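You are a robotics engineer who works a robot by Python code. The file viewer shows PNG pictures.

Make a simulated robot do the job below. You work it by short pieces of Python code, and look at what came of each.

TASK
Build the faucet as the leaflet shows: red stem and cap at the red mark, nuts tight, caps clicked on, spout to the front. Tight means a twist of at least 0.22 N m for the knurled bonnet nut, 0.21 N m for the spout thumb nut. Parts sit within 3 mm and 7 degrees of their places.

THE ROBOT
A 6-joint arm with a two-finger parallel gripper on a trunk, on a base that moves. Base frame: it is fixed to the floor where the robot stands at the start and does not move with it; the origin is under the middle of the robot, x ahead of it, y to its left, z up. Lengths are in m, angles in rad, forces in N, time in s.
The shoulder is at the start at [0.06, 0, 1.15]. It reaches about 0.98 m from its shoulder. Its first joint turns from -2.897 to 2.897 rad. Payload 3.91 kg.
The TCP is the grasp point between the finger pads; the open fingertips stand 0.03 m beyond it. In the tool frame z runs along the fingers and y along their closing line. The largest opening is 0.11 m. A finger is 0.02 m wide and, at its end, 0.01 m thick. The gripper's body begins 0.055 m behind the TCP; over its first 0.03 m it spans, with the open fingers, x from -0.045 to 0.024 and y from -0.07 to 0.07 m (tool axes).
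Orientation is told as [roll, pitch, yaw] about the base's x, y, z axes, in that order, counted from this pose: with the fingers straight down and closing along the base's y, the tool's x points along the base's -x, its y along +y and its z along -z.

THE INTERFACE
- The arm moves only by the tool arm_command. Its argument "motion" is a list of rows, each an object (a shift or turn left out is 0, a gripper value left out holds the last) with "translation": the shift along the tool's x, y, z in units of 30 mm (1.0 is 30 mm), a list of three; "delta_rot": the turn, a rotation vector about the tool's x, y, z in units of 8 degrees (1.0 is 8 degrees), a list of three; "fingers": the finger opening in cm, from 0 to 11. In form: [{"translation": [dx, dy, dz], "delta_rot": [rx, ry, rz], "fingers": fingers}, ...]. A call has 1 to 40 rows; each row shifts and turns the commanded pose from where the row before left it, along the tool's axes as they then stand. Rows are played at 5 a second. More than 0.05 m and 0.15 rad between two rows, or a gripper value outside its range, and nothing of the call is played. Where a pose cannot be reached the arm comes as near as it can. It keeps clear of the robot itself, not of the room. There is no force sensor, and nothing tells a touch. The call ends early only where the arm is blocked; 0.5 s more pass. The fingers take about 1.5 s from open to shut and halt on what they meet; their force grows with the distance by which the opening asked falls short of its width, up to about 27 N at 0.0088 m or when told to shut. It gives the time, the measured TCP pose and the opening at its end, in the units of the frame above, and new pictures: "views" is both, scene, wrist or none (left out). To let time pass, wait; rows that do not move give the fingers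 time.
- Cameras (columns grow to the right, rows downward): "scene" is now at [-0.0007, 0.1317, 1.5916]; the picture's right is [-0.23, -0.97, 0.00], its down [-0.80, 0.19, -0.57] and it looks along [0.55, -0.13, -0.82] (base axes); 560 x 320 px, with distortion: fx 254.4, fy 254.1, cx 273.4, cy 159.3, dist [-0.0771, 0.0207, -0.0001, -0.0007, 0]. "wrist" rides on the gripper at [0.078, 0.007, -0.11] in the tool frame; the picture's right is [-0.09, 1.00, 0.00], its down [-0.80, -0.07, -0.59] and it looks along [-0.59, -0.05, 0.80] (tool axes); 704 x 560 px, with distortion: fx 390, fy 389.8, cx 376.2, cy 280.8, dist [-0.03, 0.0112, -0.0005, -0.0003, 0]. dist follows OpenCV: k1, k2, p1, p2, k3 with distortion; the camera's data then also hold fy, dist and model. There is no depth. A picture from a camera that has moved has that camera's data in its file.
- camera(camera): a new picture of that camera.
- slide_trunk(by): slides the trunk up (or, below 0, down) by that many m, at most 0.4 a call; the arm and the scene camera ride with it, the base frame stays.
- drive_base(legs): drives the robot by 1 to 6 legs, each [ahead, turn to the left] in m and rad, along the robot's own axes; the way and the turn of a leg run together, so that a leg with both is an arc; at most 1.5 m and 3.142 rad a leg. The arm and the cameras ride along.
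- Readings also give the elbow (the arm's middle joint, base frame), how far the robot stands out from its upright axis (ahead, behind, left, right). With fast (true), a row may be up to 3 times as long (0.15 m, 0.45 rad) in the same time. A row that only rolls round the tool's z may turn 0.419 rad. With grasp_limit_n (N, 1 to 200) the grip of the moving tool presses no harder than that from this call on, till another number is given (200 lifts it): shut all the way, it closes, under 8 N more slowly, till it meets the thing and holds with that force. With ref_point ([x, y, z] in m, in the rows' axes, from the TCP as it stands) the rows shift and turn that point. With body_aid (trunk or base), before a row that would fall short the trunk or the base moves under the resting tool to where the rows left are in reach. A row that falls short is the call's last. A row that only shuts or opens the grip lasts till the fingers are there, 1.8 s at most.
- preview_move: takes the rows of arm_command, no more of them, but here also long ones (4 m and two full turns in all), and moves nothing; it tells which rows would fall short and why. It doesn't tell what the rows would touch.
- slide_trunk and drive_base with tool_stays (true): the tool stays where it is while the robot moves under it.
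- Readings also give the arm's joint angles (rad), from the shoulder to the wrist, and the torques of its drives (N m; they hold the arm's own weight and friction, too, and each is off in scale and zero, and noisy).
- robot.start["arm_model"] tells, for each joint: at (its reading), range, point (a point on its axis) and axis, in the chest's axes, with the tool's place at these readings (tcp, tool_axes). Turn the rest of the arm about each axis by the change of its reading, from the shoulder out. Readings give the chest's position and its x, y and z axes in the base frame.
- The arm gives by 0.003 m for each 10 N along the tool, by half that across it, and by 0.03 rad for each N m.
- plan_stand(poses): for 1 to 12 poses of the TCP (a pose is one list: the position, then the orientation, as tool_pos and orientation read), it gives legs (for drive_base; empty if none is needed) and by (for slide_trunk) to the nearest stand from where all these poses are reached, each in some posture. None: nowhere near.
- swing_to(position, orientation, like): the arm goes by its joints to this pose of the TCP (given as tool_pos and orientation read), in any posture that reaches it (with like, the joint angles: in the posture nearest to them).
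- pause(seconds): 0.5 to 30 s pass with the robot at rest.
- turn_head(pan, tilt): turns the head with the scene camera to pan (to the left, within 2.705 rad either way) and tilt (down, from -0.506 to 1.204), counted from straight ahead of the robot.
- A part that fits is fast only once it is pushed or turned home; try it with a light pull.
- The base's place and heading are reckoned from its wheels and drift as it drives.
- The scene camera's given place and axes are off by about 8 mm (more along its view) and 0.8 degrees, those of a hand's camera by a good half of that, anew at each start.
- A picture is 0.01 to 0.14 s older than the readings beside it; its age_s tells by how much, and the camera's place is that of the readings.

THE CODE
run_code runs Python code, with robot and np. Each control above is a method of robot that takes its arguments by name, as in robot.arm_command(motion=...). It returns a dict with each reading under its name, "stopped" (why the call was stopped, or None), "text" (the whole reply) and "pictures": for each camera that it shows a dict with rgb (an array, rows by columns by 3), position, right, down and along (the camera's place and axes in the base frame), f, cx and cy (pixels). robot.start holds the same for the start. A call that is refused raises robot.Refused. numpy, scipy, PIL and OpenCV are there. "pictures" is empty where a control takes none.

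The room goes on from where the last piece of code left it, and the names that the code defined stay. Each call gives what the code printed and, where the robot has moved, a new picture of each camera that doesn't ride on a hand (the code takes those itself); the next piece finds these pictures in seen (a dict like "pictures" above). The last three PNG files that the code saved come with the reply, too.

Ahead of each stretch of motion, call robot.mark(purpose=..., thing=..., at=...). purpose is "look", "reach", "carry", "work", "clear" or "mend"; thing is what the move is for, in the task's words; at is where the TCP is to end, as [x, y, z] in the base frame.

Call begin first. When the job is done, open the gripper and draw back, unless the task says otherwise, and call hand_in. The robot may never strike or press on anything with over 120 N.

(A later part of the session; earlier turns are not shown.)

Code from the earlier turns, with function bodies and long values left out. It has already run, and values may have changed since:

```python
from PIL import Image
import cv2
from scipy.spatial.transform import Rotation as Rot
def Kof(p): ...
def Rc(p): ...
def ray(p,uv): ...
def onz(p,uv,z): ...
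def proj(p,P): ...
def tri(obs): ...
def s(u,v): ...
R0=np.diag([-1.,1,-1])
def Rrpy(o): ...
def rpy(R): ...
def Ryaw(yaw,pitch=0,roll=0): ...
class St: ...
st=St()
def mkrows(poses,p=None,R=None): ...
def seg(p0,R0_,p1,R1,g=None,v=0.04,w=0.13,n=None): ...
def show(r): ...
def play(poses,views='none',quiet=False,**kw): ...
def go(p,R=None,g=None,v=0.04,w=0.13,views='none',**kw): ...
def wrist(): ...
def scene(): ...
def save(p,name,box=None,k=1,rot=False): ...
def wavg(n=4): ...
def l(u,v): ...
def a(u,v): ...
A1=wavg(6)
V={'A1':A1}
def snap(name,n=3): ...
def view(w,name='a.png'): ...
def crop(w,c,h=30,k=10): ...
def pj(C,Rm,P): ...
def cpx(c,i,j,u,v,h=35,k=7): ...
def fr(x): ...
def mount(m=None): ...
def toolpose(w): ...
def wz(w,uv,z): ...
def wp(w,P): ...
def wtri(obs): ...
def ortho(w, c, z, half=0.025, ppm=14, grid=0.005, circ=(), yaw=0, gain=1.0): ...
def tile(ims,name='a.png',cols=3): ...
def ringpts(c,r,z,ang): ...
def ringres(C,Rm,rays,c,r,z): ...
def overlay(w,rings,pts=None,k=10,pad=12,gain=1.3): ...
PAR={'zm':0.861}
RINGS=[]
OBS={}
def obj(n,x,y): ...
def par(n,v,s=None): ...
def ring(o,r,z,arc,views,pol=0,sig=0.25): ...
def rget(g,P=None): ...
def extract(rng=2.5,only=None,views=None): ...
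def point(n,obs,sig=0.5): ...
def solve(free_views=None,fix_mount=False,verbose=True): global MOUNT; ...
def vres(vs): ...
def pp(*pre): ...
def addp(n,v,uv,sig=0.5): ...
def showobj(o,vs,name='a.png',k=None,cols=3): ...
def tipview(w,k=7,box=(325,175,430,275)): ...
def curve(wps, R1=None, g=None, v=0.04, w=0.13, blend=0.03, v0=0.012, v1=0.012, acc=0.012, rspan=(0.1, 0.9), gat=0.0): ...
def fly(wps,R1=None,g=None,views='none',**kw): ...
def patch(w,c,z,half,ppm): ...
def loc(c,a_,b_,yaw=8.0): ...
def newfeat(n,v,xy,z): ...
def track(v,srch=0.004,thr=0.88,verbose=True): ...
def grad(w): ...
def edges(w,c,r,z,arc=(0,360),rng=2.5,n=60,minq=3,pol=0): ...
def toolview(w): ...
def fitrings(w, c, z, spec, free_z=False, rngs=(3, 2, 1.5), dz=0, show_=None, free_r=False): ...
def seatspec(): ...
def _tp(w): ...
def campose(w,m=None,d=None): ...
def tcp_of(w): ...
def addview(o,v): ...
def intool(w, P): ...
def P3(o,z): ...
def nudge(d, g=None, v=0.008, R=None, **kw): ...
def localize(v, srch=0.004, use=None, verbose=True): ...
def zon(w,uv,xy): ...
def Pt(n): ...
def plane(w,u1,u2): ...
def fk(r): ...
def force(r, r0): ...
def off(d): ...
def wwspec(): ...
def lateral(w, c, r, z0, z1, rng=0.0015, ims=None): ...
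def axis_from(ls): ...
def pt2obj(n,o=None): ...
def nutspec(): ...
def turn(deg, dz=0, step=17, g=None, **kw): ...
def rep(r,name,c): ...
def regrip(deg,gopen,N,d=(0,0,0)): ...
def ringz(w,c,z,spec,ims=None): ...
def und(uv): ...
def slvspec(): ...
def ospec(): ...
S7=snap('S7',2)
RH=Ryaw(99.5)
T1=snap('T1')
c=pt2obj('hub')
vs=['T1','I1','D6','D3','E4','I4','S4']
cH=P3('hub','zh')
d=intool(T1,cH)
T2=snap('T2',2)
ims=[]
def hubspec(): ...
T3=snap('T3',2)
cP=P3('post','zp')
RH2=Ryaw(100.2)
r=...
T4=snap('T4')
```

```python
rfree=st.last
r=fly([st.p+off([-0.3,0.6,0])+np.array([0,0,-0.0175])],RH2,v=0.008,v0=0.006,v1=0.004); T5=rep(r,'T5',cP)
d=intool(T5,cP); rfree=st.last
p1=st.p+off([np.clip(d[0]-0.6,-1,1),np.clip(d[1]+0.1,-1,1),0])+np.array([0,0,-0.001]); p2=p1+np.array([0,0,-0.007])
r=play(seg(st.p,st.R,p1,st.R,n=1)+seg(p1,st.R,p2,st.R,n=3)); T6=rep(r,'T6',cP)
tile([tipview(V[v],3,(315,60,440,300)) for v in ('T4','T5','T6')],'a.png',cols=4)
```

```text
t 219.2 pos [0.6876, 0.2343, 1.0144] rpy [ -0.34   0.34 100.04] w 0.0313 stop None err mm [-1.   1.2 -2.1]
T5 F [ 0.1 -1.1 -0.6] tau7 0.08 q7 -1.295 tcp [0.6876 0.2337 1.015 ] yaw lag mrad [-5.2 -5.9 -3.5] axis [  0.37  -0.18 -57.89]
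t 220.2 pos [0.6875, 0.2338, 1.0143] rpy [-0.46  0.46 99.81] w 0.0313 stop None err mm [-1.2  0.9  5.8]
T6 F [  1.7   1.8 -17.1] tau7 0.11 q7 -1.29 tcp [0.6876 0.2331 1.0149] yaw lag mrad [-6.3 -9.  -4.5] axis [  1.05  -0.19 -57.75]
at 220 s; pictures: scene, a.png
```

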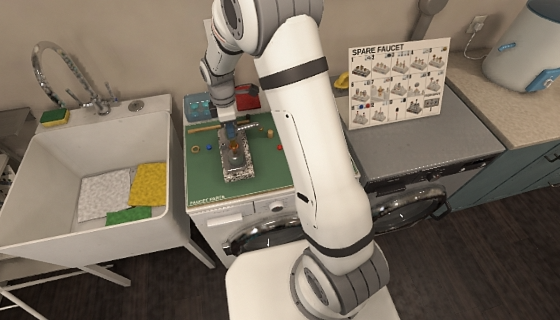

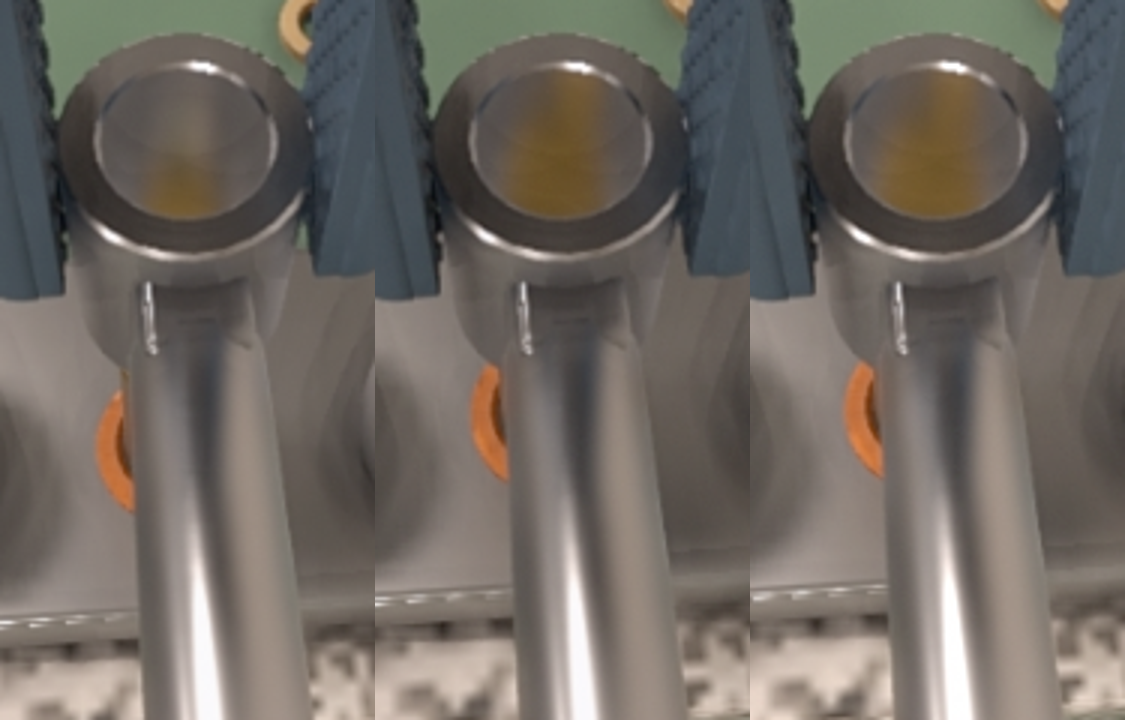

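```python
robot.mark(purpose='mend',thing='spout on the centre post',at=[cP[0],cP[1],1.017])
r=go(st.p+np.array([0,0,0.0105]),v=0.006); T7=rep(r,'T7',cP)
ims=[]
for v in ('D3','E4','C6','R4','I4','D6'):
    ims.append(overlay(V[v],[(cH,0.0158,0.9065),(cH,0.0158,0.8622)],k=None,pad=6,gain=1.6))
tile(ims,'a.png')
for v in ('D3','E4','C6','R4','I4','D6','I1','S4','G4','T1'):
    X,e,n=fitrings(V[v],cH,0.8625,[(0.0158,0,(-75,75),0)],rngs=(4,3,2)); print(v,((X-cH)*1e3)[:2].round(2),e,n)
```

```text
t 221.1 pos [0.6863, 0.2344, 1.017] rpy [-0.23  0.23 99.92] w 0.0313 stop None err mm [-2.4  1.5 -2. ]
T7 F [-0.6  0.4  1.3] tau7 0.05 q7 -1.295 tcp [0.6868 0.2333 1.0162] yaw lag mrad [-4.8 -4.9 -3.2] axis [  0.66  -1.08 -59.05]
D3 [-0.59  1.63] 0.3 28
E4 [-0.55  1.62] 0.32 29
C6 [-0.8   1.65] 0.1 30
R4 [-0.44  2.55] 0.91 25
I4 [-0.54  1.91] 0.37 19
D6 [-0.53  1.56] 0.27 28
I1 [-0.58  1.75] 0.37 29
S4 [-0.58  2.09] 0.17 30
G4 [-0.72  1.93] 0.19 30
T1 [0.24 0.82] 0.79 16
at 221 s; pictures: scene, a.png
```

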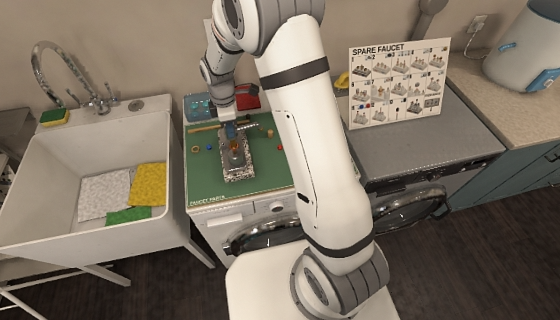

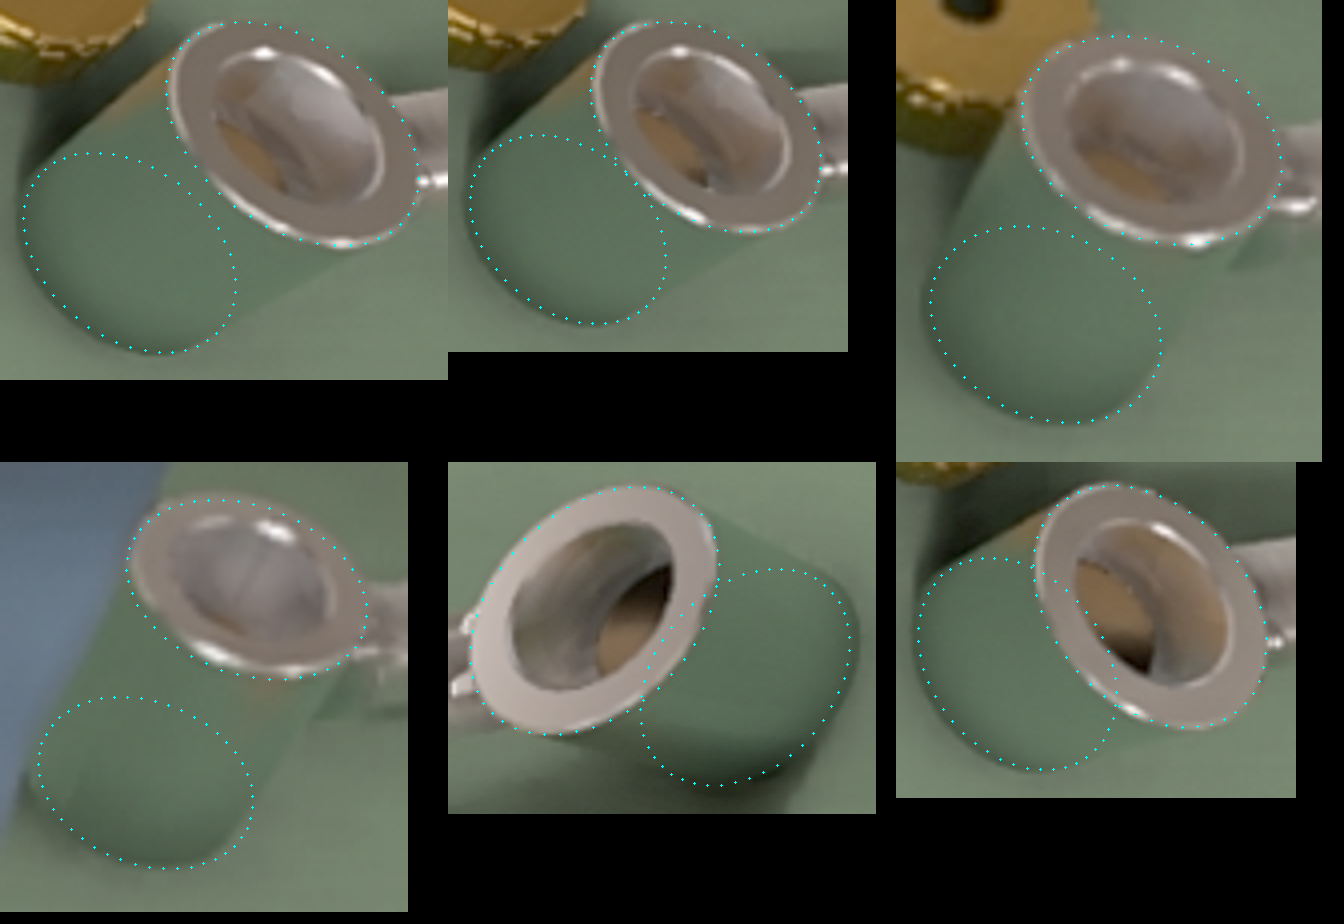

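```python
def tiltabout(b,rv,shift=(0,0,0)):
    B=st.p+off(b); Q=Rot.from_rotvec(rv).as_matrix(); return B+off(shift)+Q@(st.p-B),Q@st.R
lv=st.R@R0@np.array([0,1.,0])
p1,RT=tiltabout([2.6,0,-55],lv*0.040,(-1.95,-0.5,0))
r=play(seg(st.p,st.R,p1,RT,n=2)); T8=rep(r,'T8',cP)
def hubpts(w):
    p,Rt=tcp_of(w); return [((p+Rt@R0@np.array(q)/1e3-cP)*1e3).round(2) for q in ([0.6,-0.1,-10],[2.6,-0.05,-55])]
print('hub top, bottom relative to the post',hubpts(T8))
```

```text
t 221.9 pos [0.6885, 0.2335, 1.0179] rpy [-0.06  2.52 99.98] w 0.0313 stop None err mm [-0.6  0.3 -1.2]
T8 F [-0.4  1.   0.7] tau7 0.04 q7 -1.243 tcp [0.6881 0.2335 1.0174] yaw lag mrad [-3.2 -1.8 -3.8] axis [  2.96   0.   -60.17]
hub top, bottom relative to the post [array([ 0.07, -0.17, 50.22]), array([ 0.07, -0.13,  5.18])]
at 222 s; pictures: scene
```

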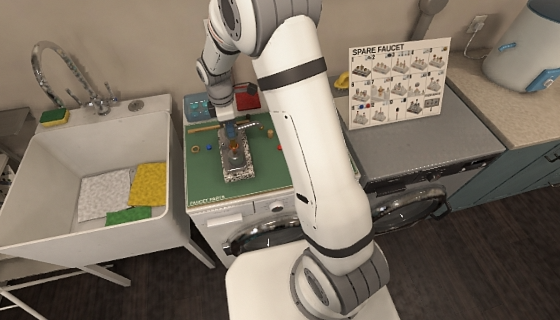

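```python
robot.mark(purpose='carry',thing='spout onto the centre post',at=[cP[0],cP[1],0.969])
rfree=st.last
r=go(st.p+np.array([0,0,-0.007]),v=0.0025); T9=rep(r,'T9',cP); print(hubpts(T9))
if force(r,rfree)[0][2]>-4.5:
    e=np.mean(hubpts(T9),0)
    r=fly([st.p+np.array([-e[0]*0.7e-3,-e[1]*0.7e-3,-0.036])],RT,v=0.007,v0=0.005,v1=0.004); TA=rep(r,'TA',cP); print(hubpts(TA))
    tile([tipview(V[v],3,(315,60,440,300)) for v in ('T9','TA')],'a.png',cols=4)
```

```text
t 222.9 pos [0.6874, 0.2347, 1.0112] rpy [ 0.    2.52 99.98] w 0.0313 stop None err mm [-1.7  1.5 -0.9]
T9 F [-0.7 -0.4  1.9] tau7 0.12 q7 -1.243 tcp [0.6885 0.2336 1.0099] yaw lag mrad [-3.9 -0.9 -3.9] axis [  2.61   0.38 -52.73]
[array([ 0.48, -0.04, 42.78]), array([ 0.44, -0.03, -2.26])]
t 224.5 pos [0.6885, 0.2351, 0.9752] rpy [-0.06  2.52 99.98] w 0.0313 stop None err mm [-0.3  1.8 -0.9]
TA F [-1.3 -0.4  3.3] tau7 0.07 q7 -1.234 tcp [0.6884 0.2338 0.9748] yaw lag mrad [-3.3 -0.3 -3.7] axis [  0.85   0.31 -17.63]
[array([0.39, 0.15, 7.63]), array([  0.32,   0.18, -37.41])]
at 224 s; pictures: scene, a.png
```

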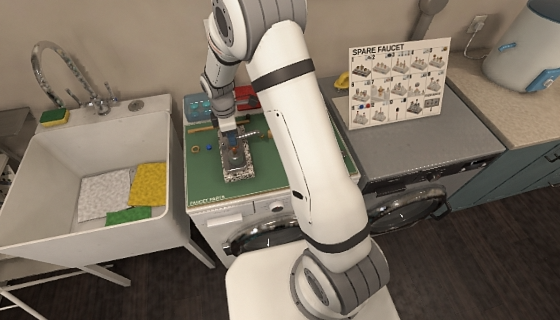

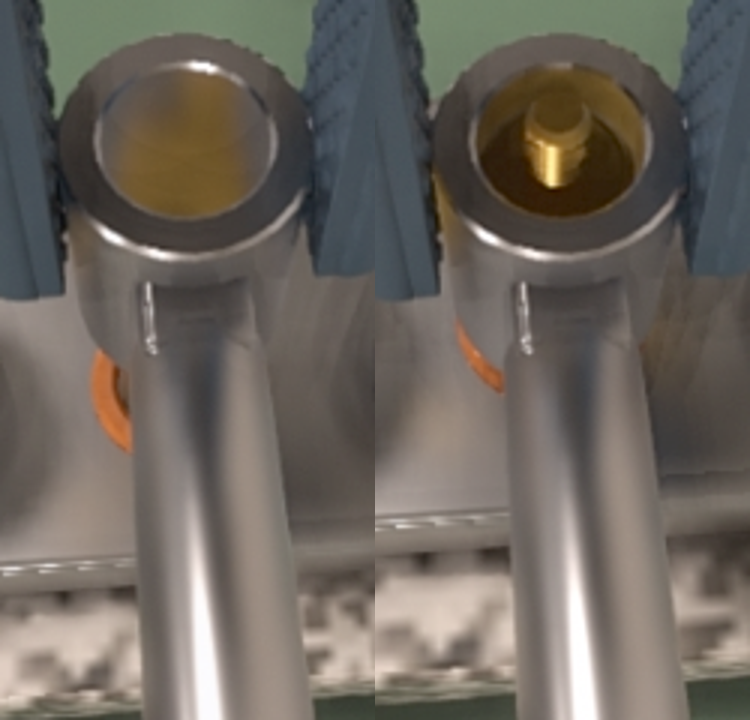

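```python
rfree=st.last
robot.mark(purpose='work',thing='spout',at=[cP[0],cP[1],0.969])
r=go(st.p+np.array([-0.0002,-0.0001,-0.010]),v=0.003); TB=rep(r,'TB',cP); print(hubpts(TB))
tile([tipview(TB,4,(315,60,440,300)),ortho(TB,loc(cP,0.035,0,-81.2),0.95,0.065,6,grid=0.01,yaw=-81.2)],'a.png',cols=4)
```

```text
t 225.4 pos [0.6873, 0.2351, 0.9681] rpy [-0.23  2.58 99.87] w 0.0313 stop None err mm [-1.3  1.9  2. ]
TB F [  1.9   1.  -12.7] tau7 0.1 q7 -1.227 tcp [0.6878 0.2337 0.9685] yaw lag mrad [-4.4 -2.7 -4.4] axis [  0.61  -0.33 -11.35]
[array([-0.23,  0.01,  1.35]), array([ -0.19,  -0.  , -43.69])]
at 225 s; pictures: scene, a.png
```

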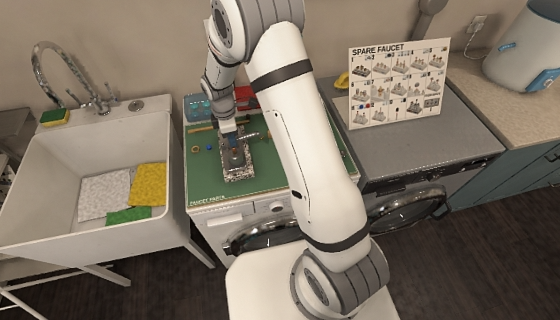

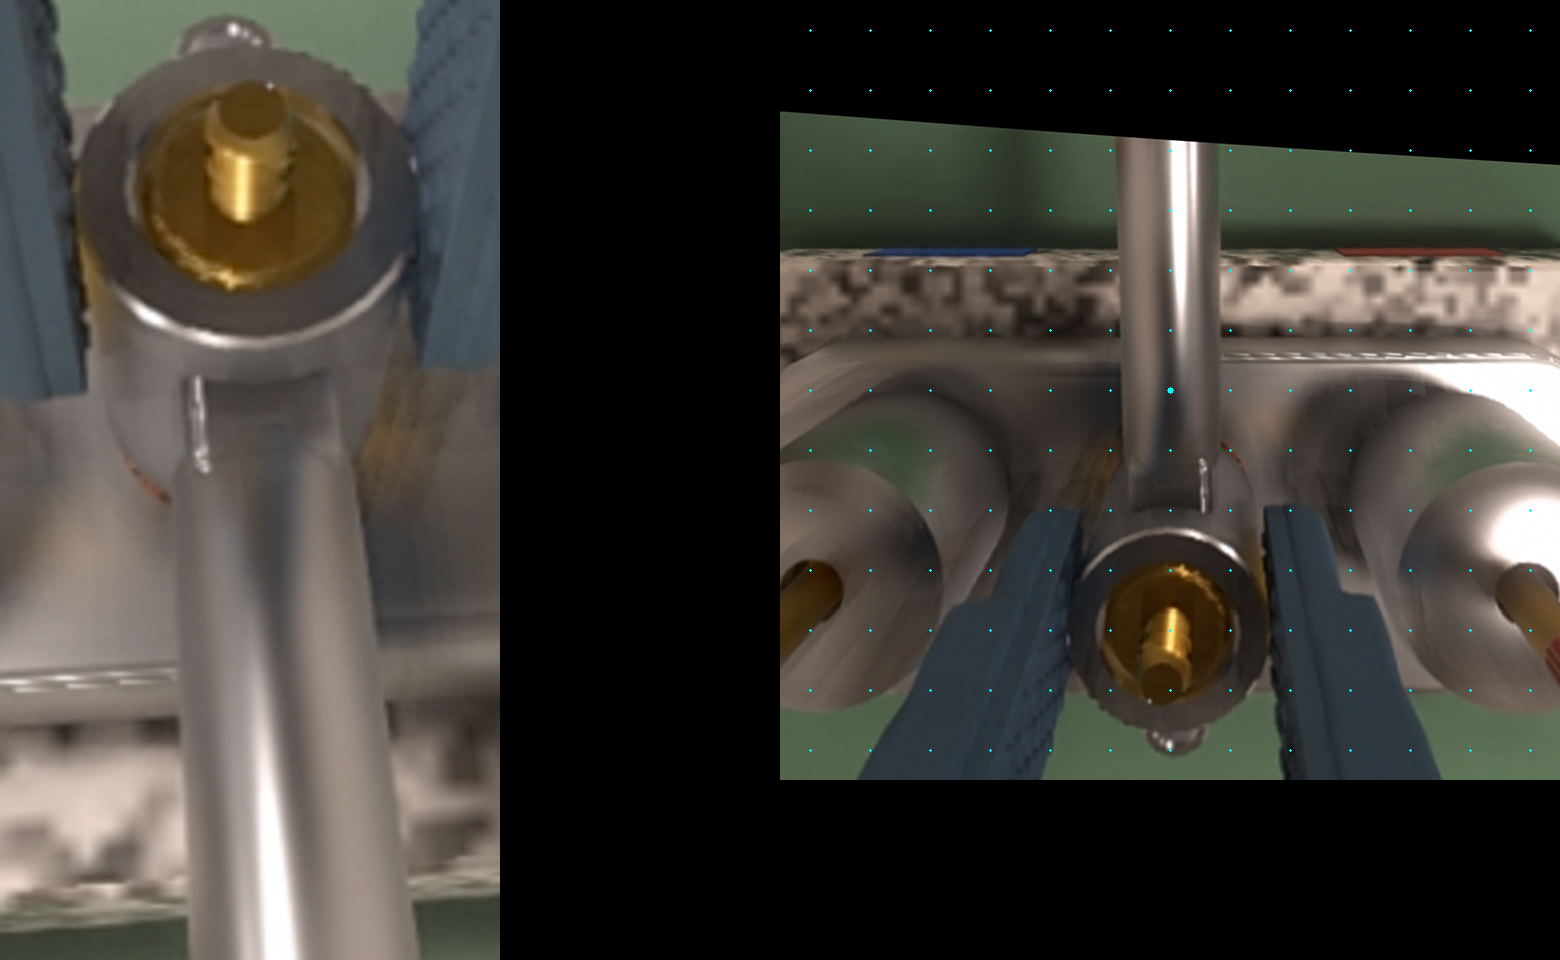

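```python
robot.mark(purpose='clear',thing='spout',at=[0.688,0.234,1.03])
r=play([(st.p+np.array([0,0,0.004]),st.R,None),(st.p+np.array([0,0,0.004]),st.R,3.8)],grasp_limit_n=14)
TC=snap('TC',2); localize('TC')
c=Pt('thumb'); RU=Ryaw(98)
robot.mark(purpose='reach',thing='spout thumb nut',at=[c[0],c[1],0.8945])
r=fly([[st.p[0],st.p[1],1.045],[c[0]+0.001,c[1]-0.0003,1.02],[c[0]+0.001,c[1]-0.0003,0.925]],RU,g=4.0,gat=0.3,blend=0.028,v1=0.008,rspan=(0.2,0.6))
U1=snap('U1'); view(U1,'a.png'); localize('U1')
# side view of the spout as it stood on the mat: vertical plane through its arm
def side(w,c,yaw,x0,x1,z0,z1,ppm=5):
    xs=np.arange(x0,x1,1e-3/ppm); zs=np.arange(z1,z0,-1e-3/ppm); X_,Z_=np.meshgrid(xs,zs)
    uv=wp(w,np.c_[c[0]+np.cos(np.radians(yaw))*X_.ravel(),c[1]+np.sin(np.radians(yaw))*X_.ravel(),Z_.ravel()]).astype(np.float32).reshape(*X_.shape,2)
    im=np.ascontiguousarray(cv2.remap(w['rgb'],uv[...,0],uv[...,1],cv2.INTER_CUBIC))
    for x_ in np.arange(np.ceil(x0*100)/100,x1,0.01):
        for z_ in np.arange(np.ceil(z0*100)/100,z1,0.01): cv2.circle(im,(int((x_-x0)*1e3*ppm),int((z1-z_)*1e3*ppm)),3 if abs(x_)<1e-6 else 1,(0,255,255),-1)
    return im
tile([tipview(TC,3,(315,60,440,300)),overlay(U1,[(c,0.0145,c[2]),(c,0.0045,c[2]),(c,0.0145,0.862)],k=7,pad=10),side(V['R4'],cH,-82,-0.02,0.115,0.86,0.93)],'b.png')
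```

```text
t 226.4 pos [0.6865, 0.2334, 0.969] rpy [-0.06  2.75 99.87] w 0.0392 stop None err mm [-2.1  0.2 -1.1]
TC patches 15 rms 0.95 | TC fit-cam [0.2 0.5 0.6] [0.4 0.4 1.6] fit-read [ 0.7 -0.1 -1.1] fit-cmd [-1.4  0.1 -2.1] [-7.8 -0.9 -5.5]
t 230.0 pos [0.6544, -0.1475, 0.9238] rpy [-0.34  0.11 97.8 ] w 0.0402 stop None err mm [-1.5  1.  -1.2]
U1 patches 0 rms None | U1 fit-cam [0.6 0.9 0.4] [ 0.4 -1.5  0. ] fit-read [-0.6 -0.9 -0.4] fit-cmd [-2.1  0.1 -1.6] [-1.6 -4.7 -3.5]
at 230 s; pictures: scene, a.png
```

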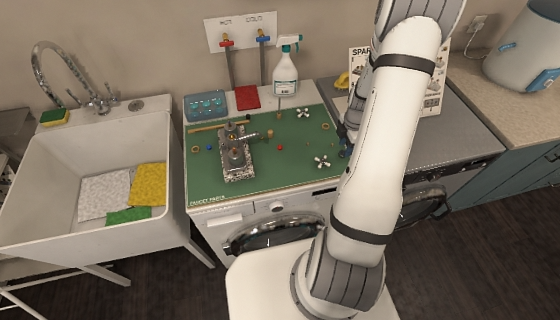

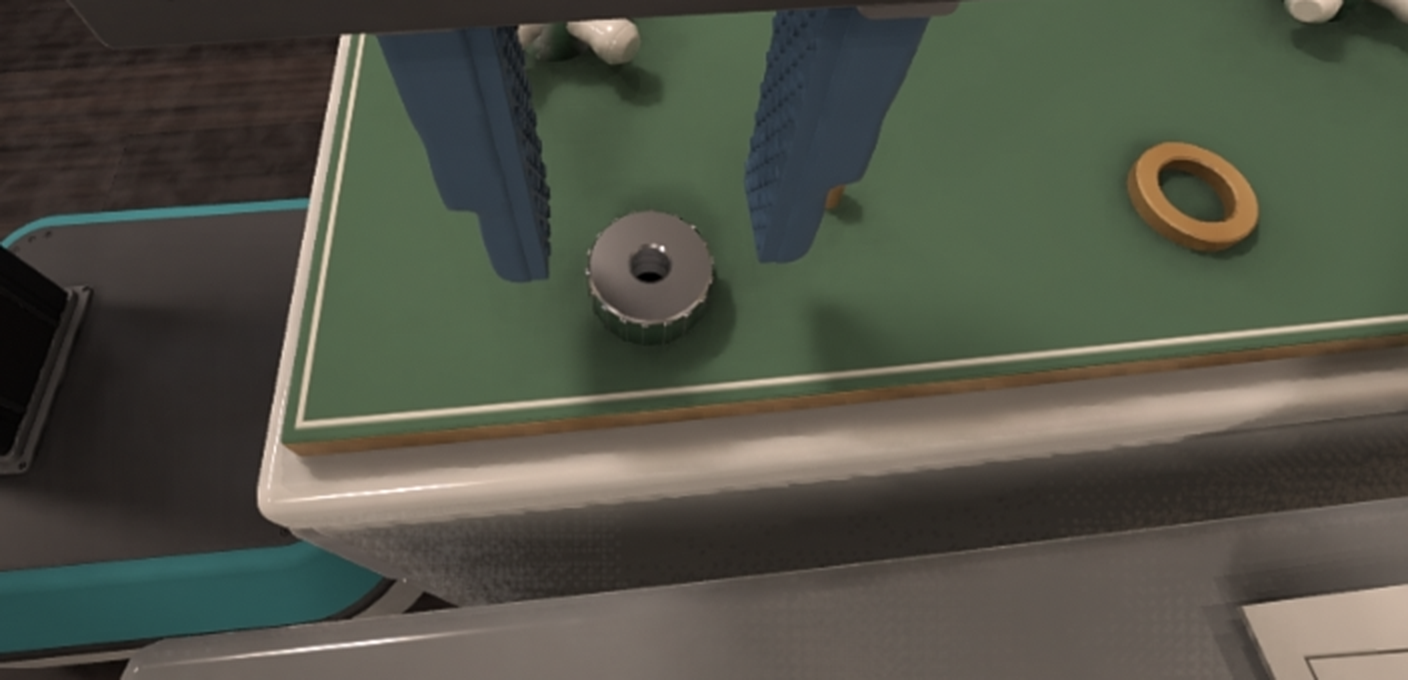

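```python
print(Image.open('b.png').size)
Image.fromarray(side(V['R4'],cH,-82,-0.02,0.115,0.86,0.93,ppm=7)).save('c.png')
c=pt2obj('thumb'); par('zt',0.876); par('th.r',0.0142); par('th.ri',0.0046)
ring('thumb','th.r','zt',(100,260),['U1','B3','B2','B1'],0,0.5); ring('thumb','th.ri','zt',(-75,75),['U1','B3','B2'],0,0.5)
extract(4,only=['thumb']); solve(); extract(2,only=['thumb']); solve(); pp('th','zt'); vres(['U1'])
cT=P3('thumb','zt'); print(intool(U1,cT)); showobj('thumb',['U1','B3','B2'],'a.png')
```

```text
(2025, 720)
chi2 2891.7 n 6743 mount [-0.913   1.047  -1.1686 -2.6646 -9.781  -6.4437] +- [0.11 0.09 0.27 0.43 0.45 0.49] F [0.8093 9.1532]
chi2 2742.5 n 6741 mount [-0.9106  1.0537 -1.17   -2.6756 -9.8203 -6.4396] +- [0.11 0.09 0.27 0.43 0.45 0.49] F [0.8099 9.1536]
thumb.x 654.01±0.26, thumb.y -147.18±0.31, zt 875.97±0.67, th.r 13.68±0.11, th.ri 4.88±0.09
U1 fit-cam [0.4 0.8 1.5] [ 0.8 -1.5  0. ] fit-read [-0.7 -1.   0.7] fit-cmd [-2.2 -0.  -0.5] [-1.2 -4.7 -3.5]
[  1.36  -0.24 -48.56]
at 230 s; pictures: c.png, a.png
```

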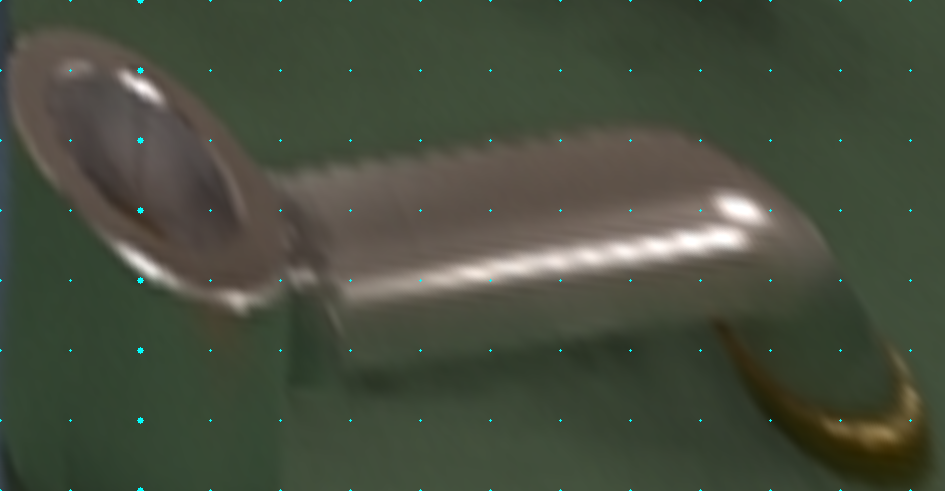

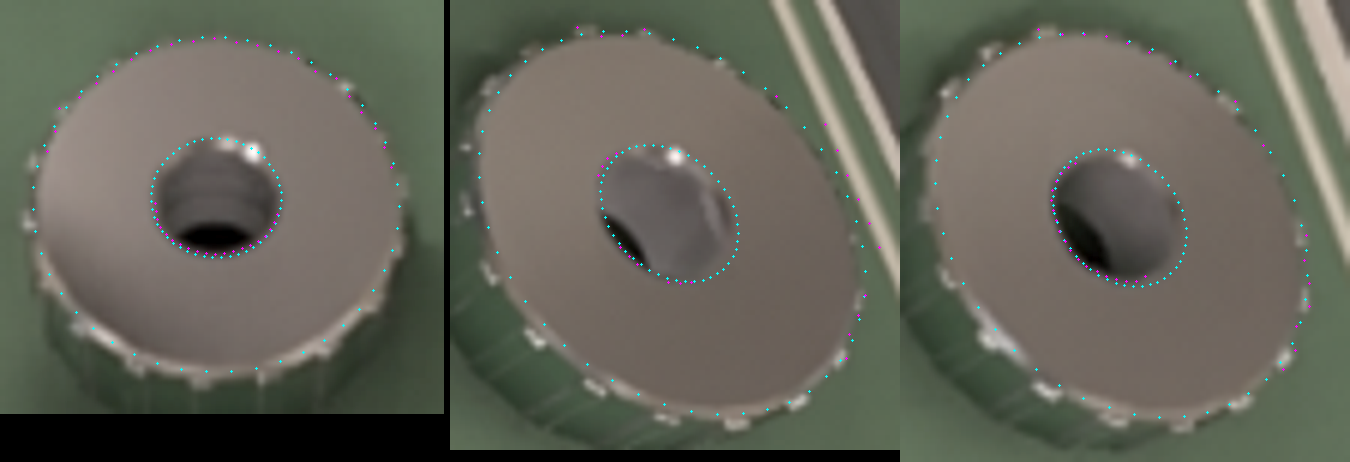

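```python
for i,g in enumerate(RINGS):
    if g['o']=='thumb' and g['r']=='th.r': g['views'].remove('B3'); OBS.pop((i,'B3'))
solve(); pp('th','zt'); cT=P3('thumb','zt'); d=intool(U1,cT); print(d); cP=P3('post','zp')
r=fly([st.p+off([d[0],d[1],0])+np.array([0,0,(d[2]+18)/1e3])],RU,v=0.015,v0=0.01,v1=0.006)
U2=snap('U2',2); ims=[]
def thspec(): return [(PAR['th.r'],0,(120,240),0),(PAR['th.ri'],0,(-75,75),0)]
print(fitrings(toolview(U2),(0,0),-0.018,[(PAR['th.r'],0,(0,360),0),thspec()[1]],True,show_=ims))
r=play([(st.p,st.R,0)],grasp_limit_n=14)
assert 0.026<r['gripper_width']<0.031
robot.mark(purpose='carry',thing='spout thumb nut onto the stud',at=[cP[0],cP[1],0.995])
ps=curve([[st.p[0],st.p[1],0.98],[0.68,0.12,1.04],[cP[0]+0.0005,cP[1]-0.0005,1.04],[cP[0]+0.0005,cP[1]-0.0005,1.012]],np.array([0,0,np.radians(88)]),blend=0.04,v0=0.008,v1=0.006,rspan=(0.15,0.85),w=0.14)
pv=robot.preview_move(motion=mkrows(ps))['text']; print(pv); assert 'every row' in pv
r=play(ps); print(r['joint angles'])
U4=snap('U4'); view(U4,'a.png'); localize('U4')
print(fitrings(toolview(U4),(0,0),-0.018,thspec(),show_=ims)); print('stud',intool(U4,[cP[0],cP[1],0.971]))
tile(ims+[tipview(U4,4,(315,130,440,300))],'b.png')
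```

```text
chi2 2676.0 n 6726 mount [-0.915   1.0664 -1.1652 -2.6638 -9.8983 -6.4118] +- [0.11 0.09 0.27 0.43 0.45 0.49] F [0.8088 9.1542]
thumb.x 654.21±0.26, thumb.y -147.36±0.31, zt 875.10±0.69, th.r 13.68±0.12, th.ri 4.78±0.09
[  1.48  -0.26 -48.97]
t 231.1 pos [0.6549, -0.1457, 0.8939] rpy [-0.34  0.11 97.8 ] w 0.0402 stop None err mm [-1.1  1.3 -0.1]
(array([ 0.0013, -0.0001, -0.021 ]), 0.7, 86)
t 232.2 pos [0.655, -0.1458, 0.8935] rpy [-0.34  0.11 97.8 ] w 0.0262 stop None err mm [-1.   1.2 -0.5]
every row is in reach
t 236.1 pos [0.687, 0.2344, 1.0094] rpy [   0.23    0.11 -174.29] w 0.0262 stop None err mm [-1.6  1.1 -2.6]
[-0.302, 0.555, 0.0, 1.874, -0.007, 0.712, -2.794]
U4 patches 5 rms 0.72 | U4 fit-cam [-0.8  0.6  0.5] [ 0.7  0.4 -1.4] fit-read [ 0.9 -0.6 -0.1] fit-cmd [-0.7  0.4 -2.7] [-4.6 -2.7 -5. ]
(array([-0.0002, -0.0002, -0.018 ]), 0.32, 51)
stud [ -0.07  -0.23 -38.29]
at 236 s; pictures: scene, a.png, b.png
```

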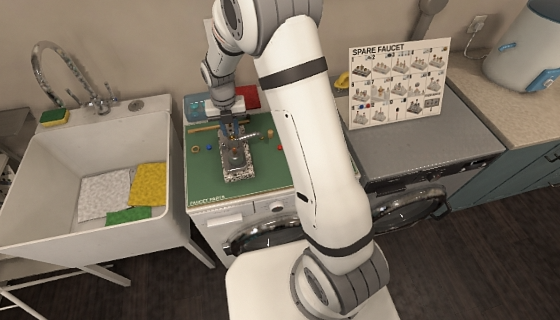

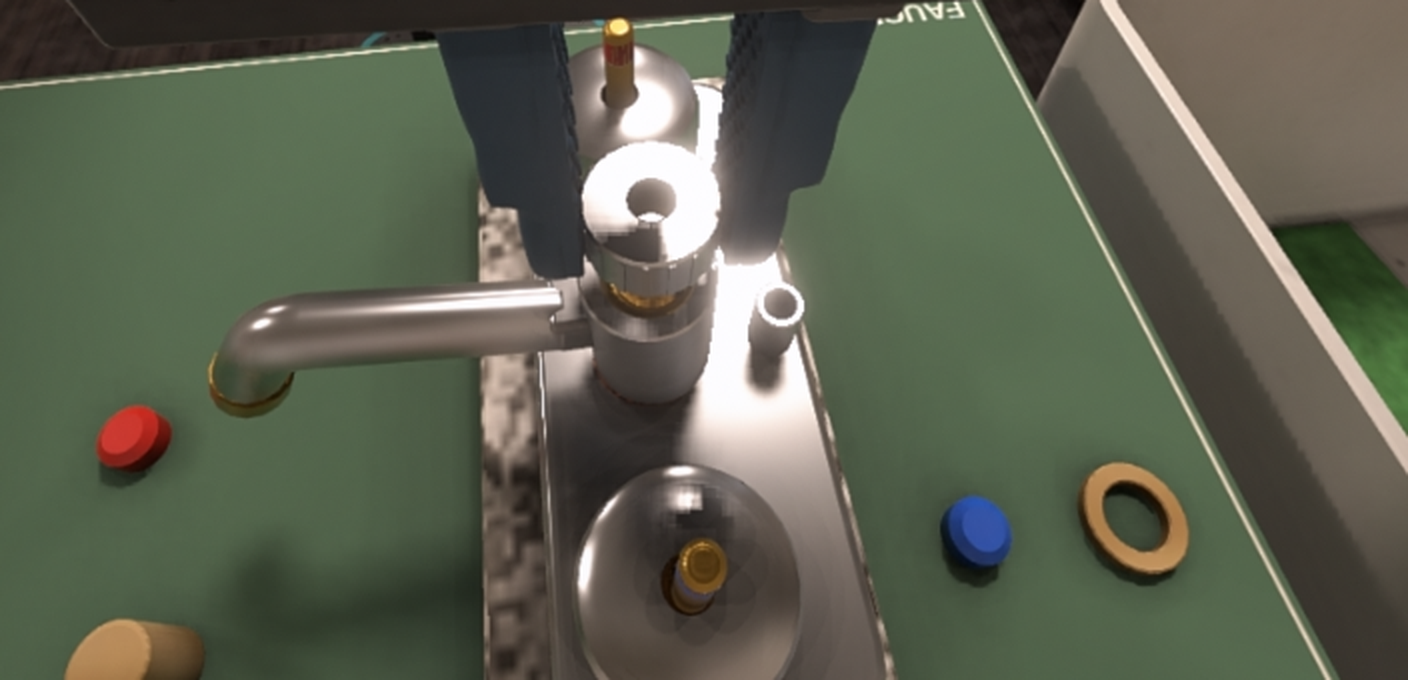

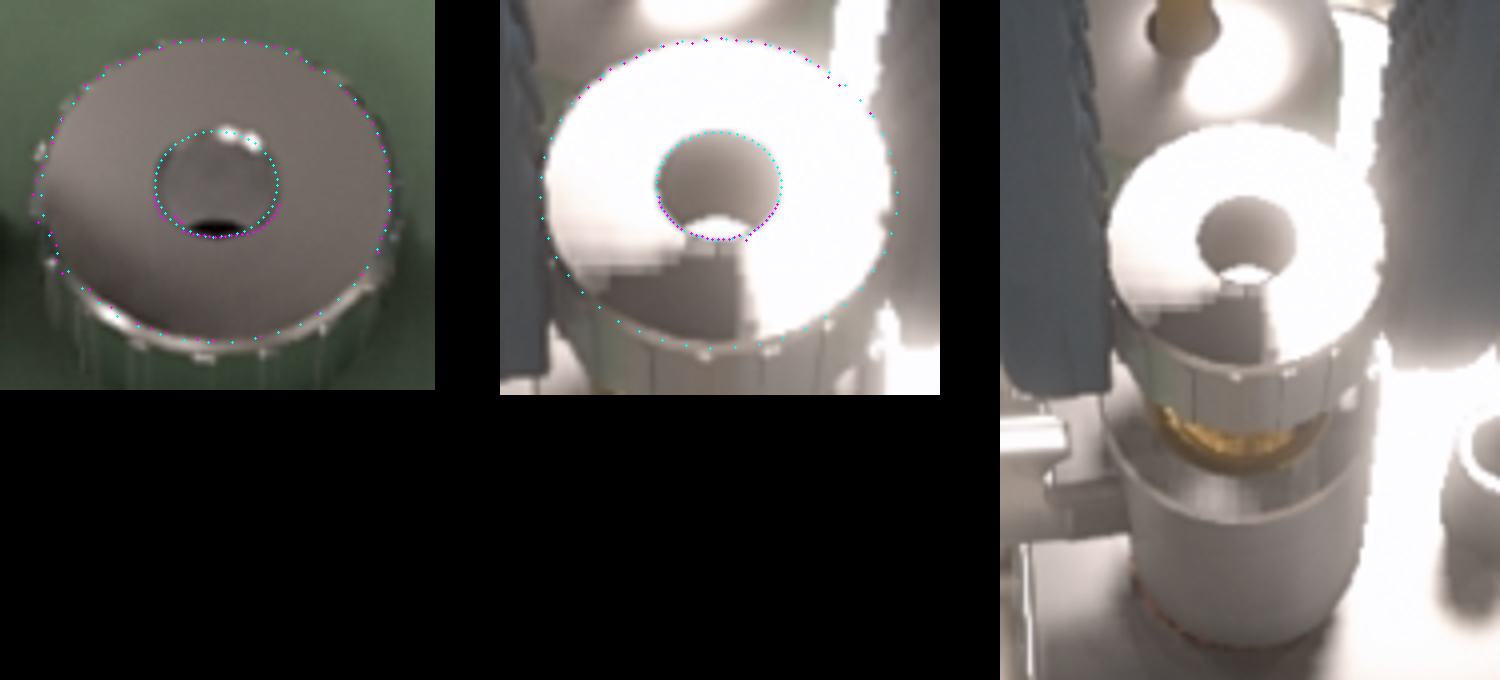

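```python
rfree=st.last
r=go(st.p+off([0.1,0,0])+np.array([0,0,-0.010]),v=0.003); U5=rep(r,'U5',cP); F=force(r,rfree)
for i in range(3):
    if F[0][2]<-3.5: break
    r=nudge([0,0,-3],v=0.003); F=force(r,rfree); print(F[0])
U6=rep(r,'U6',cP); print(fitrings(toolview(U6),(0,0),-0.018,thspec()))
tile([tipview(V[v],4,(315,130,440,300)) for v in ('U5','U6')],'a.png')
```

```text
t 237.1 pos [0.6875, 0.2345, 1.0] rpy [   0.23    0.11 -174.29] w 0.0262 stop None err mm [-1.   1.2 -2. ]
U5 F [ 0.2  0.2 -0.8] tau7 0.09 q7 -2.794 tcp [0.6884 0.234  1.0001] yaw lag mrad [-3.4 -2.9 -4.9] axis [  0.44  -0.03 -42.93]
t 237.8 pos [0.6871, 0.2344, 0.997] rpy [   0.23    0.06 -174.12] w 0.0265 stop None err mm [-1.4  1.1 -2. ]
[0.6 0.4 1.7]
t 238.1 pos [0.6871, 0.2344, 0.997] rpy [   0.29    0.17 -174.29] w 0.0262 stop None err mm [-1.4  1.1  1. ]
[ 1.   0.8 -6.2]
U6 F [ 1.   0.8 -6.2] tau7 0.03 q7 -2.796 tcp [0.6882 0.2338 0.9968] yaw lag mrad [-4.2 -3.6 -5.3] axis [  0.23  -0.26 -39.64]
(array([-0.0003, -0.0001, -0.018 ]), 0.4, 51)
at 238 s; pictures: scene, a.png
```

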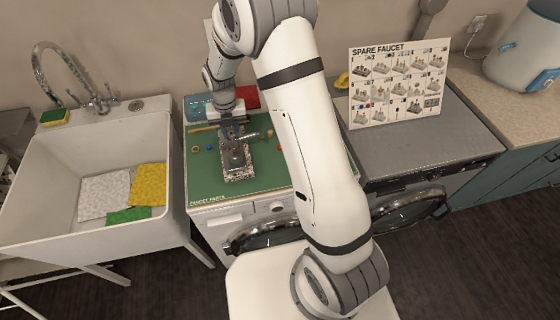

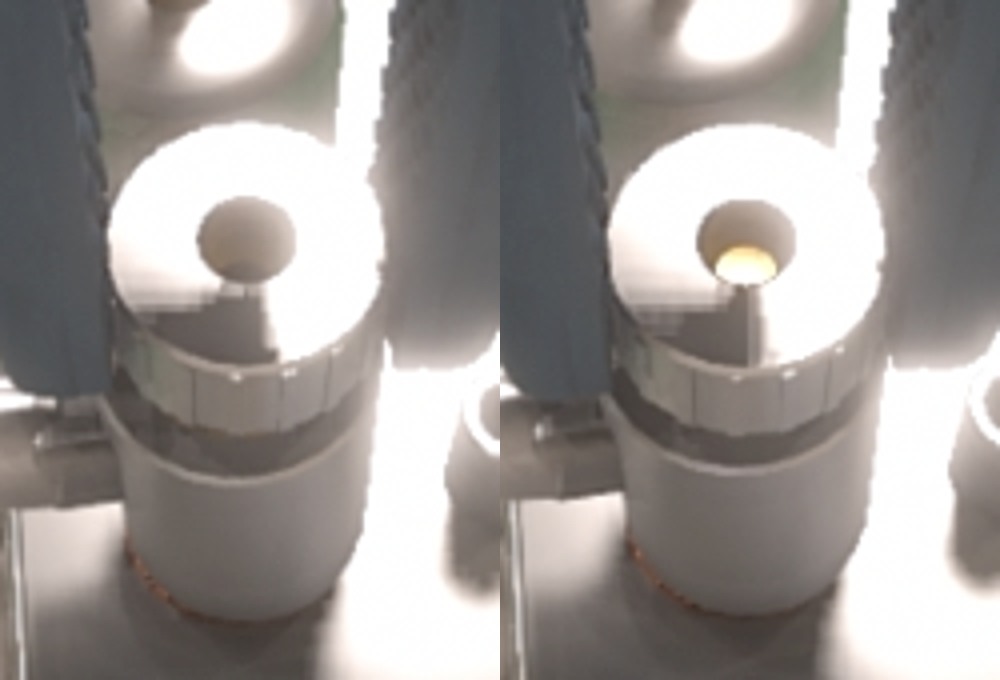

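```python
robot.mark(purpose='work',thing='spout thumb nut',at=[cP[0],cP[1],0.991])
tsp=[(PAR['th.r'],0,(125,235),0),(PAR['th.ri'],0,(-75,75),0)]
print(ringz(U6,cP,0.9788,tsp))
r=turn(-325,-0.8,step=20); V1=rep(r,'V1',cP); ims=[]; print(ringz(V1,cP,0.9775,tsp,ims))
tile([tipview(V1,4,(315,130,440,320))]+ims,'a.png')
```

```text
(np.float64(978.11), 0.37)
t 242.0 pos [0.6865, 0.234, 0.996] rpy [   0.23    0.   -139.4 ] w 0.0262 stop None err mm [-2.   0.7  0.8]
V1 F [-2.6  0.6 -3.4] tau7 0.12 q7 2.878 tcp [0.6883 0.2339 0.9956] yaw lag mrad [-3.1 -2.9 -6.1] axis [  0.26  -0.3  -38.43]
(np.float64(976.9), 0.55)
at 242 s; pictures: scene, a.png
```

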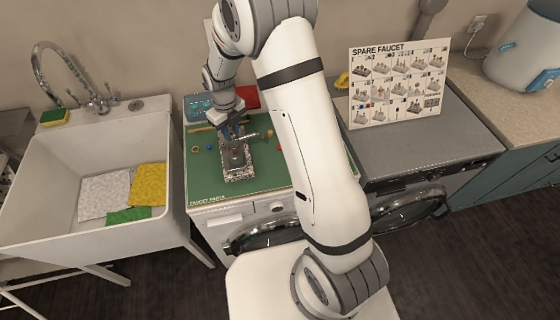

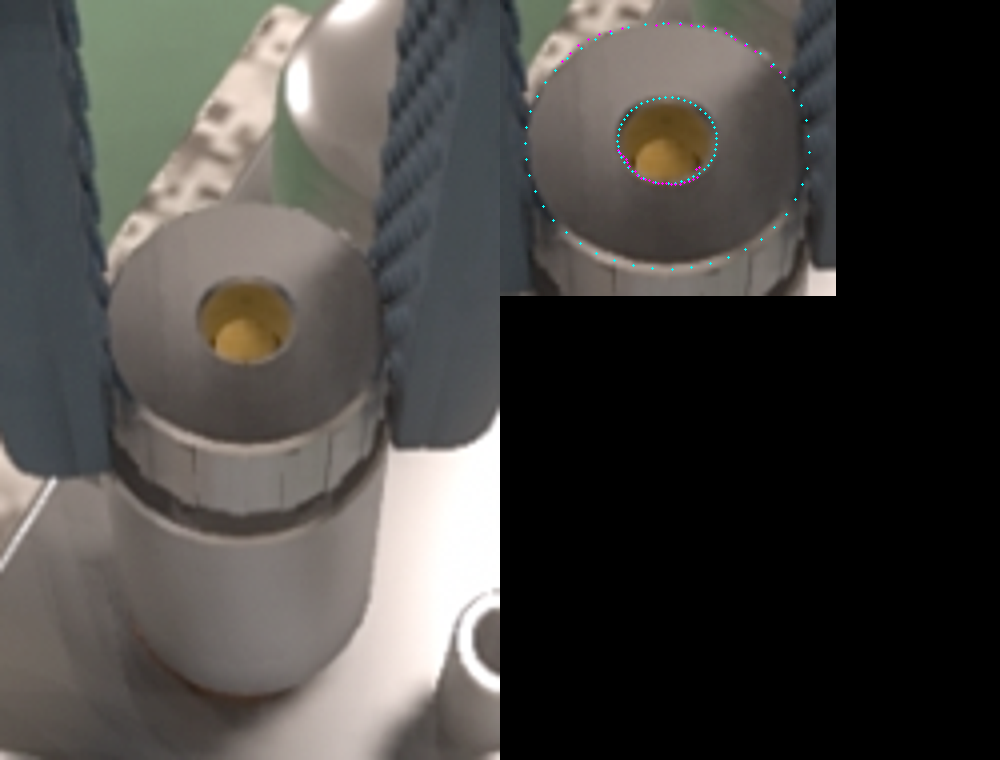

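```python
def stroke(name,c,ztop,hand,spec,gopen,N,deg=325,pitch=1.4,lift=0.0):
    # open while rising to the grip height, wind back, grip, turn
    play([(st.p+np.array([0,0,lift/1e3]),st.R,gopen)],quiet=True)
    n=int(np.ceil(deg/23.5)); global rfree
    rfree=play([(st.p,Rot.from_rotvec([0,0,np.radians(deg)*i/n]).as_matrix()@st.R,None) for i in range(1,n+1)],fast=True,quiet=True)
    r=play([(st.p,st.R,0)],grasp_limit_n=N,quiet=True); w=rep(r,name+'a',c); print('  grip: nut top below TCP',round(tcp_of(w)[0][2]*1e3-ztop*1e3,1),'w',r['gripper_width'])
    r=turn(-deg,-deg/360*pitch,step=20,quiet=True); w=rep(r,name,c); z=ringz(w,c,ztop-deg/360*pitch/1e3,spec); print('  nut top',z,'w',r['gripper_width']); return r,z[0]/1e3
zt=0.9769; names=[]
for k in (2,3):
    r,z2=stroke('V%d'%k,cP,zt,19.3,tsp,3.5,14,lift=2.8 if k==2 else 0); names.append('V%d'%k)
    if r['joint torques'][6]>0.2 or zt-z2<0.0005: zt=z2; break
    zt=z2
tile([tipview(V[v],4,(315,130,440,320)) for v in names],'a.png')
```

```text
V2a F [ 0.   0.8 -0.4] tau7 0.03 q7 -2.791 tcp [0.6875 0.2337 0.9974] yaw lag mrad [-6.1 -5.2 -4.9] axis [ -0.39  -0.34 -40.28]
  grip: nut top below TCP 20.5 w 0.0265
V2 F [-0.4  0.5 -2.7] tau7 0.1 q7 2.878 tcp [0.6881 0.2337 0.9965] yaw lag mrad [ -1.3  -1.4 -10.6] axis [ -0.05  -0.21 -39.38]
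  nut top (np.float64(975.96), 0.64) w 0.0261
V3a F [-2.1  0.4 -1.3] tau7 0.11 q7 -2.796 tcp [0.6887 0.2339 0.9957] yaw lag mrad [-4.3 -1.4 -5.2] axis [  0.64  -0.2  -38.6 ]
  grip: nut top below TCP 19.8 w 0.0261
V3 F [-2.1  0.7 -3.1] tau7 0.13 q7 2.882 tcp [0.6887 0.2343 0.9945] yaw lag mrad [-3.4 -3.9 -8.3] axis [  0.83  -0.28 -37.33]
  nut top (np.float64(974.99), 0.77) w 0.0261
at 260 s; pictures: scene, a.png
```

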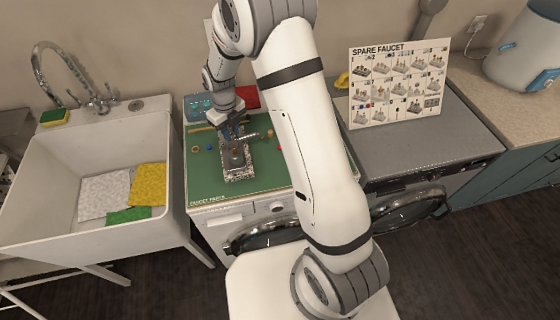

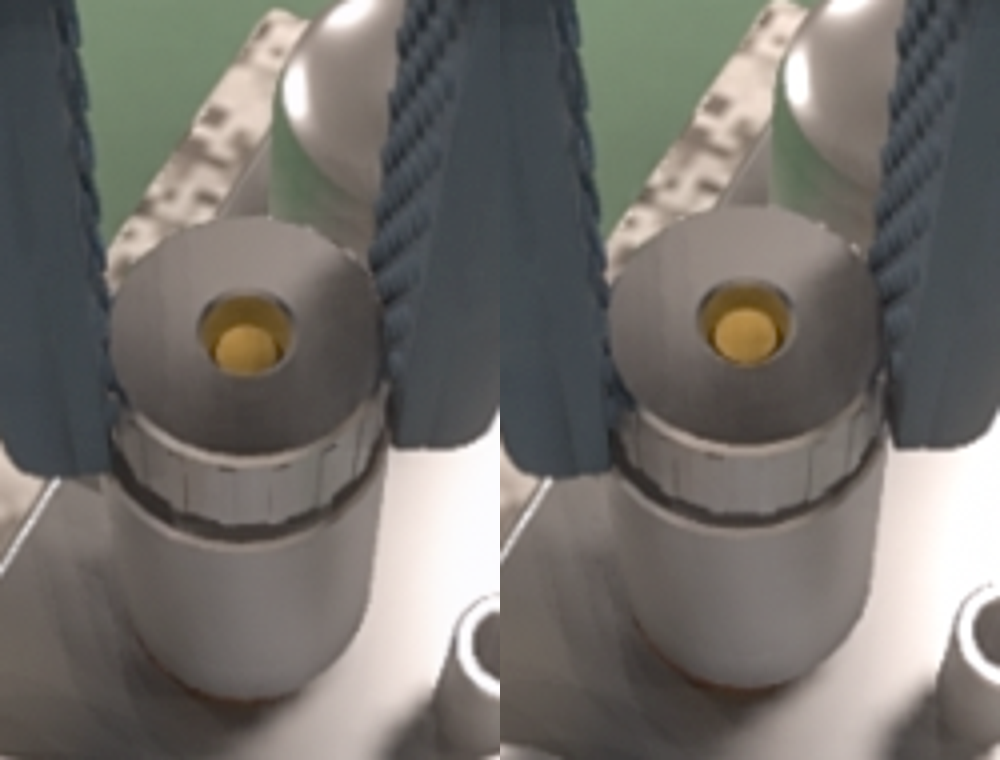

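```python
def windback(deg,gopen,N,lift=0.0,d=(0,0)):
    global rfree
    play([(st.p+np.array([d[0],d[1],lift])/1e3,st.R,gopen)],quiet=True)
    n=int(np.ceil(deg/23.5))
    rfree=play([(st.p,Rot.from_rotvec([0,0,np.radians(deg)*i/n]).as_matrix()@st.R,None) for i in range(1,n+1)],fast=True,quiet=True)
    return play([(st.p,st.R,0)],grasp_limit_n=N,quiet=True)
r=windback(325,3.5,200,lift=0.5,d=(-0.4,0)); rep(r,'W0',cP); names=['W0']; tot=975
for k,dg in enumerate((110,45,85,85)):
    r=turn(-dg,-dg/360*1.2,step=20,quiet=True); tot+=dg; w=rep(r,'W%d'%(k+1),cP); names.append('W%d'%(k+1)); print('  ',tot,ringz(w,cP,0.975-(tot-975)/360*0.0012,tsp),r['gripper_width'])
    if r['joint torques'][6]>0.21: break
tile([tipview(V[v],3,(300,110,455,320)) for v in names],'a.png')
```

```text
W0 F [0.1 1.5 1.1] tau7 0.15 q7 -2.794 tcp [0.6879 0.2336 0.9941] yaw lag mrad [ -0.9  -2.8 -11.8] axis [ -0.04  -0.28 -37.  ]
W1 F [-3.4 -1.4 -0. ] tau7 0.11 q7 -0.871 tcp [0.6881 0.234  0.9939] yaw lag mrad [ -1.9   1.3 -10.2] axis [ -0.06  -0.04 -36.8 ]
   1085 (np.float64(974.64), 0.83) 0.0259
W2 F [-5.7  1.7  0.5] tau7 0.14 q7 -0.086 tcp [0.6879 0.2341 0.9939] yaw lag mrad [ -1.1  -2.8 -10. ] axis [ -0.07  -0.2  -36.8 ]
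   1130 (np.float64(974.39), 0.54) 0.0259
W3 F [-2.4  4.4 -0.1] tau7 0.13 q7 1.396 tcp [0.6882 0.2336 0.9931] yaw lag mrad [ -1.4  -2.7 -11.2] axis [ -0.44  -0.04 -35.92]
   1215 (np.float64(974.34), 0.63) 0.0259
W4 F [-0.6  3.5  0.7] tau7 0.13 q7 2.88 tcp [0.6881 0.2337 0.9934] yaw lag mrad [-3.2 -1.5 -7.6] axis [ -0.12  -0.23 -36.27]
   1300 (np.float64(975.86), 0.65) 0.0259
at 270 s; pictures: scene, a.png
```

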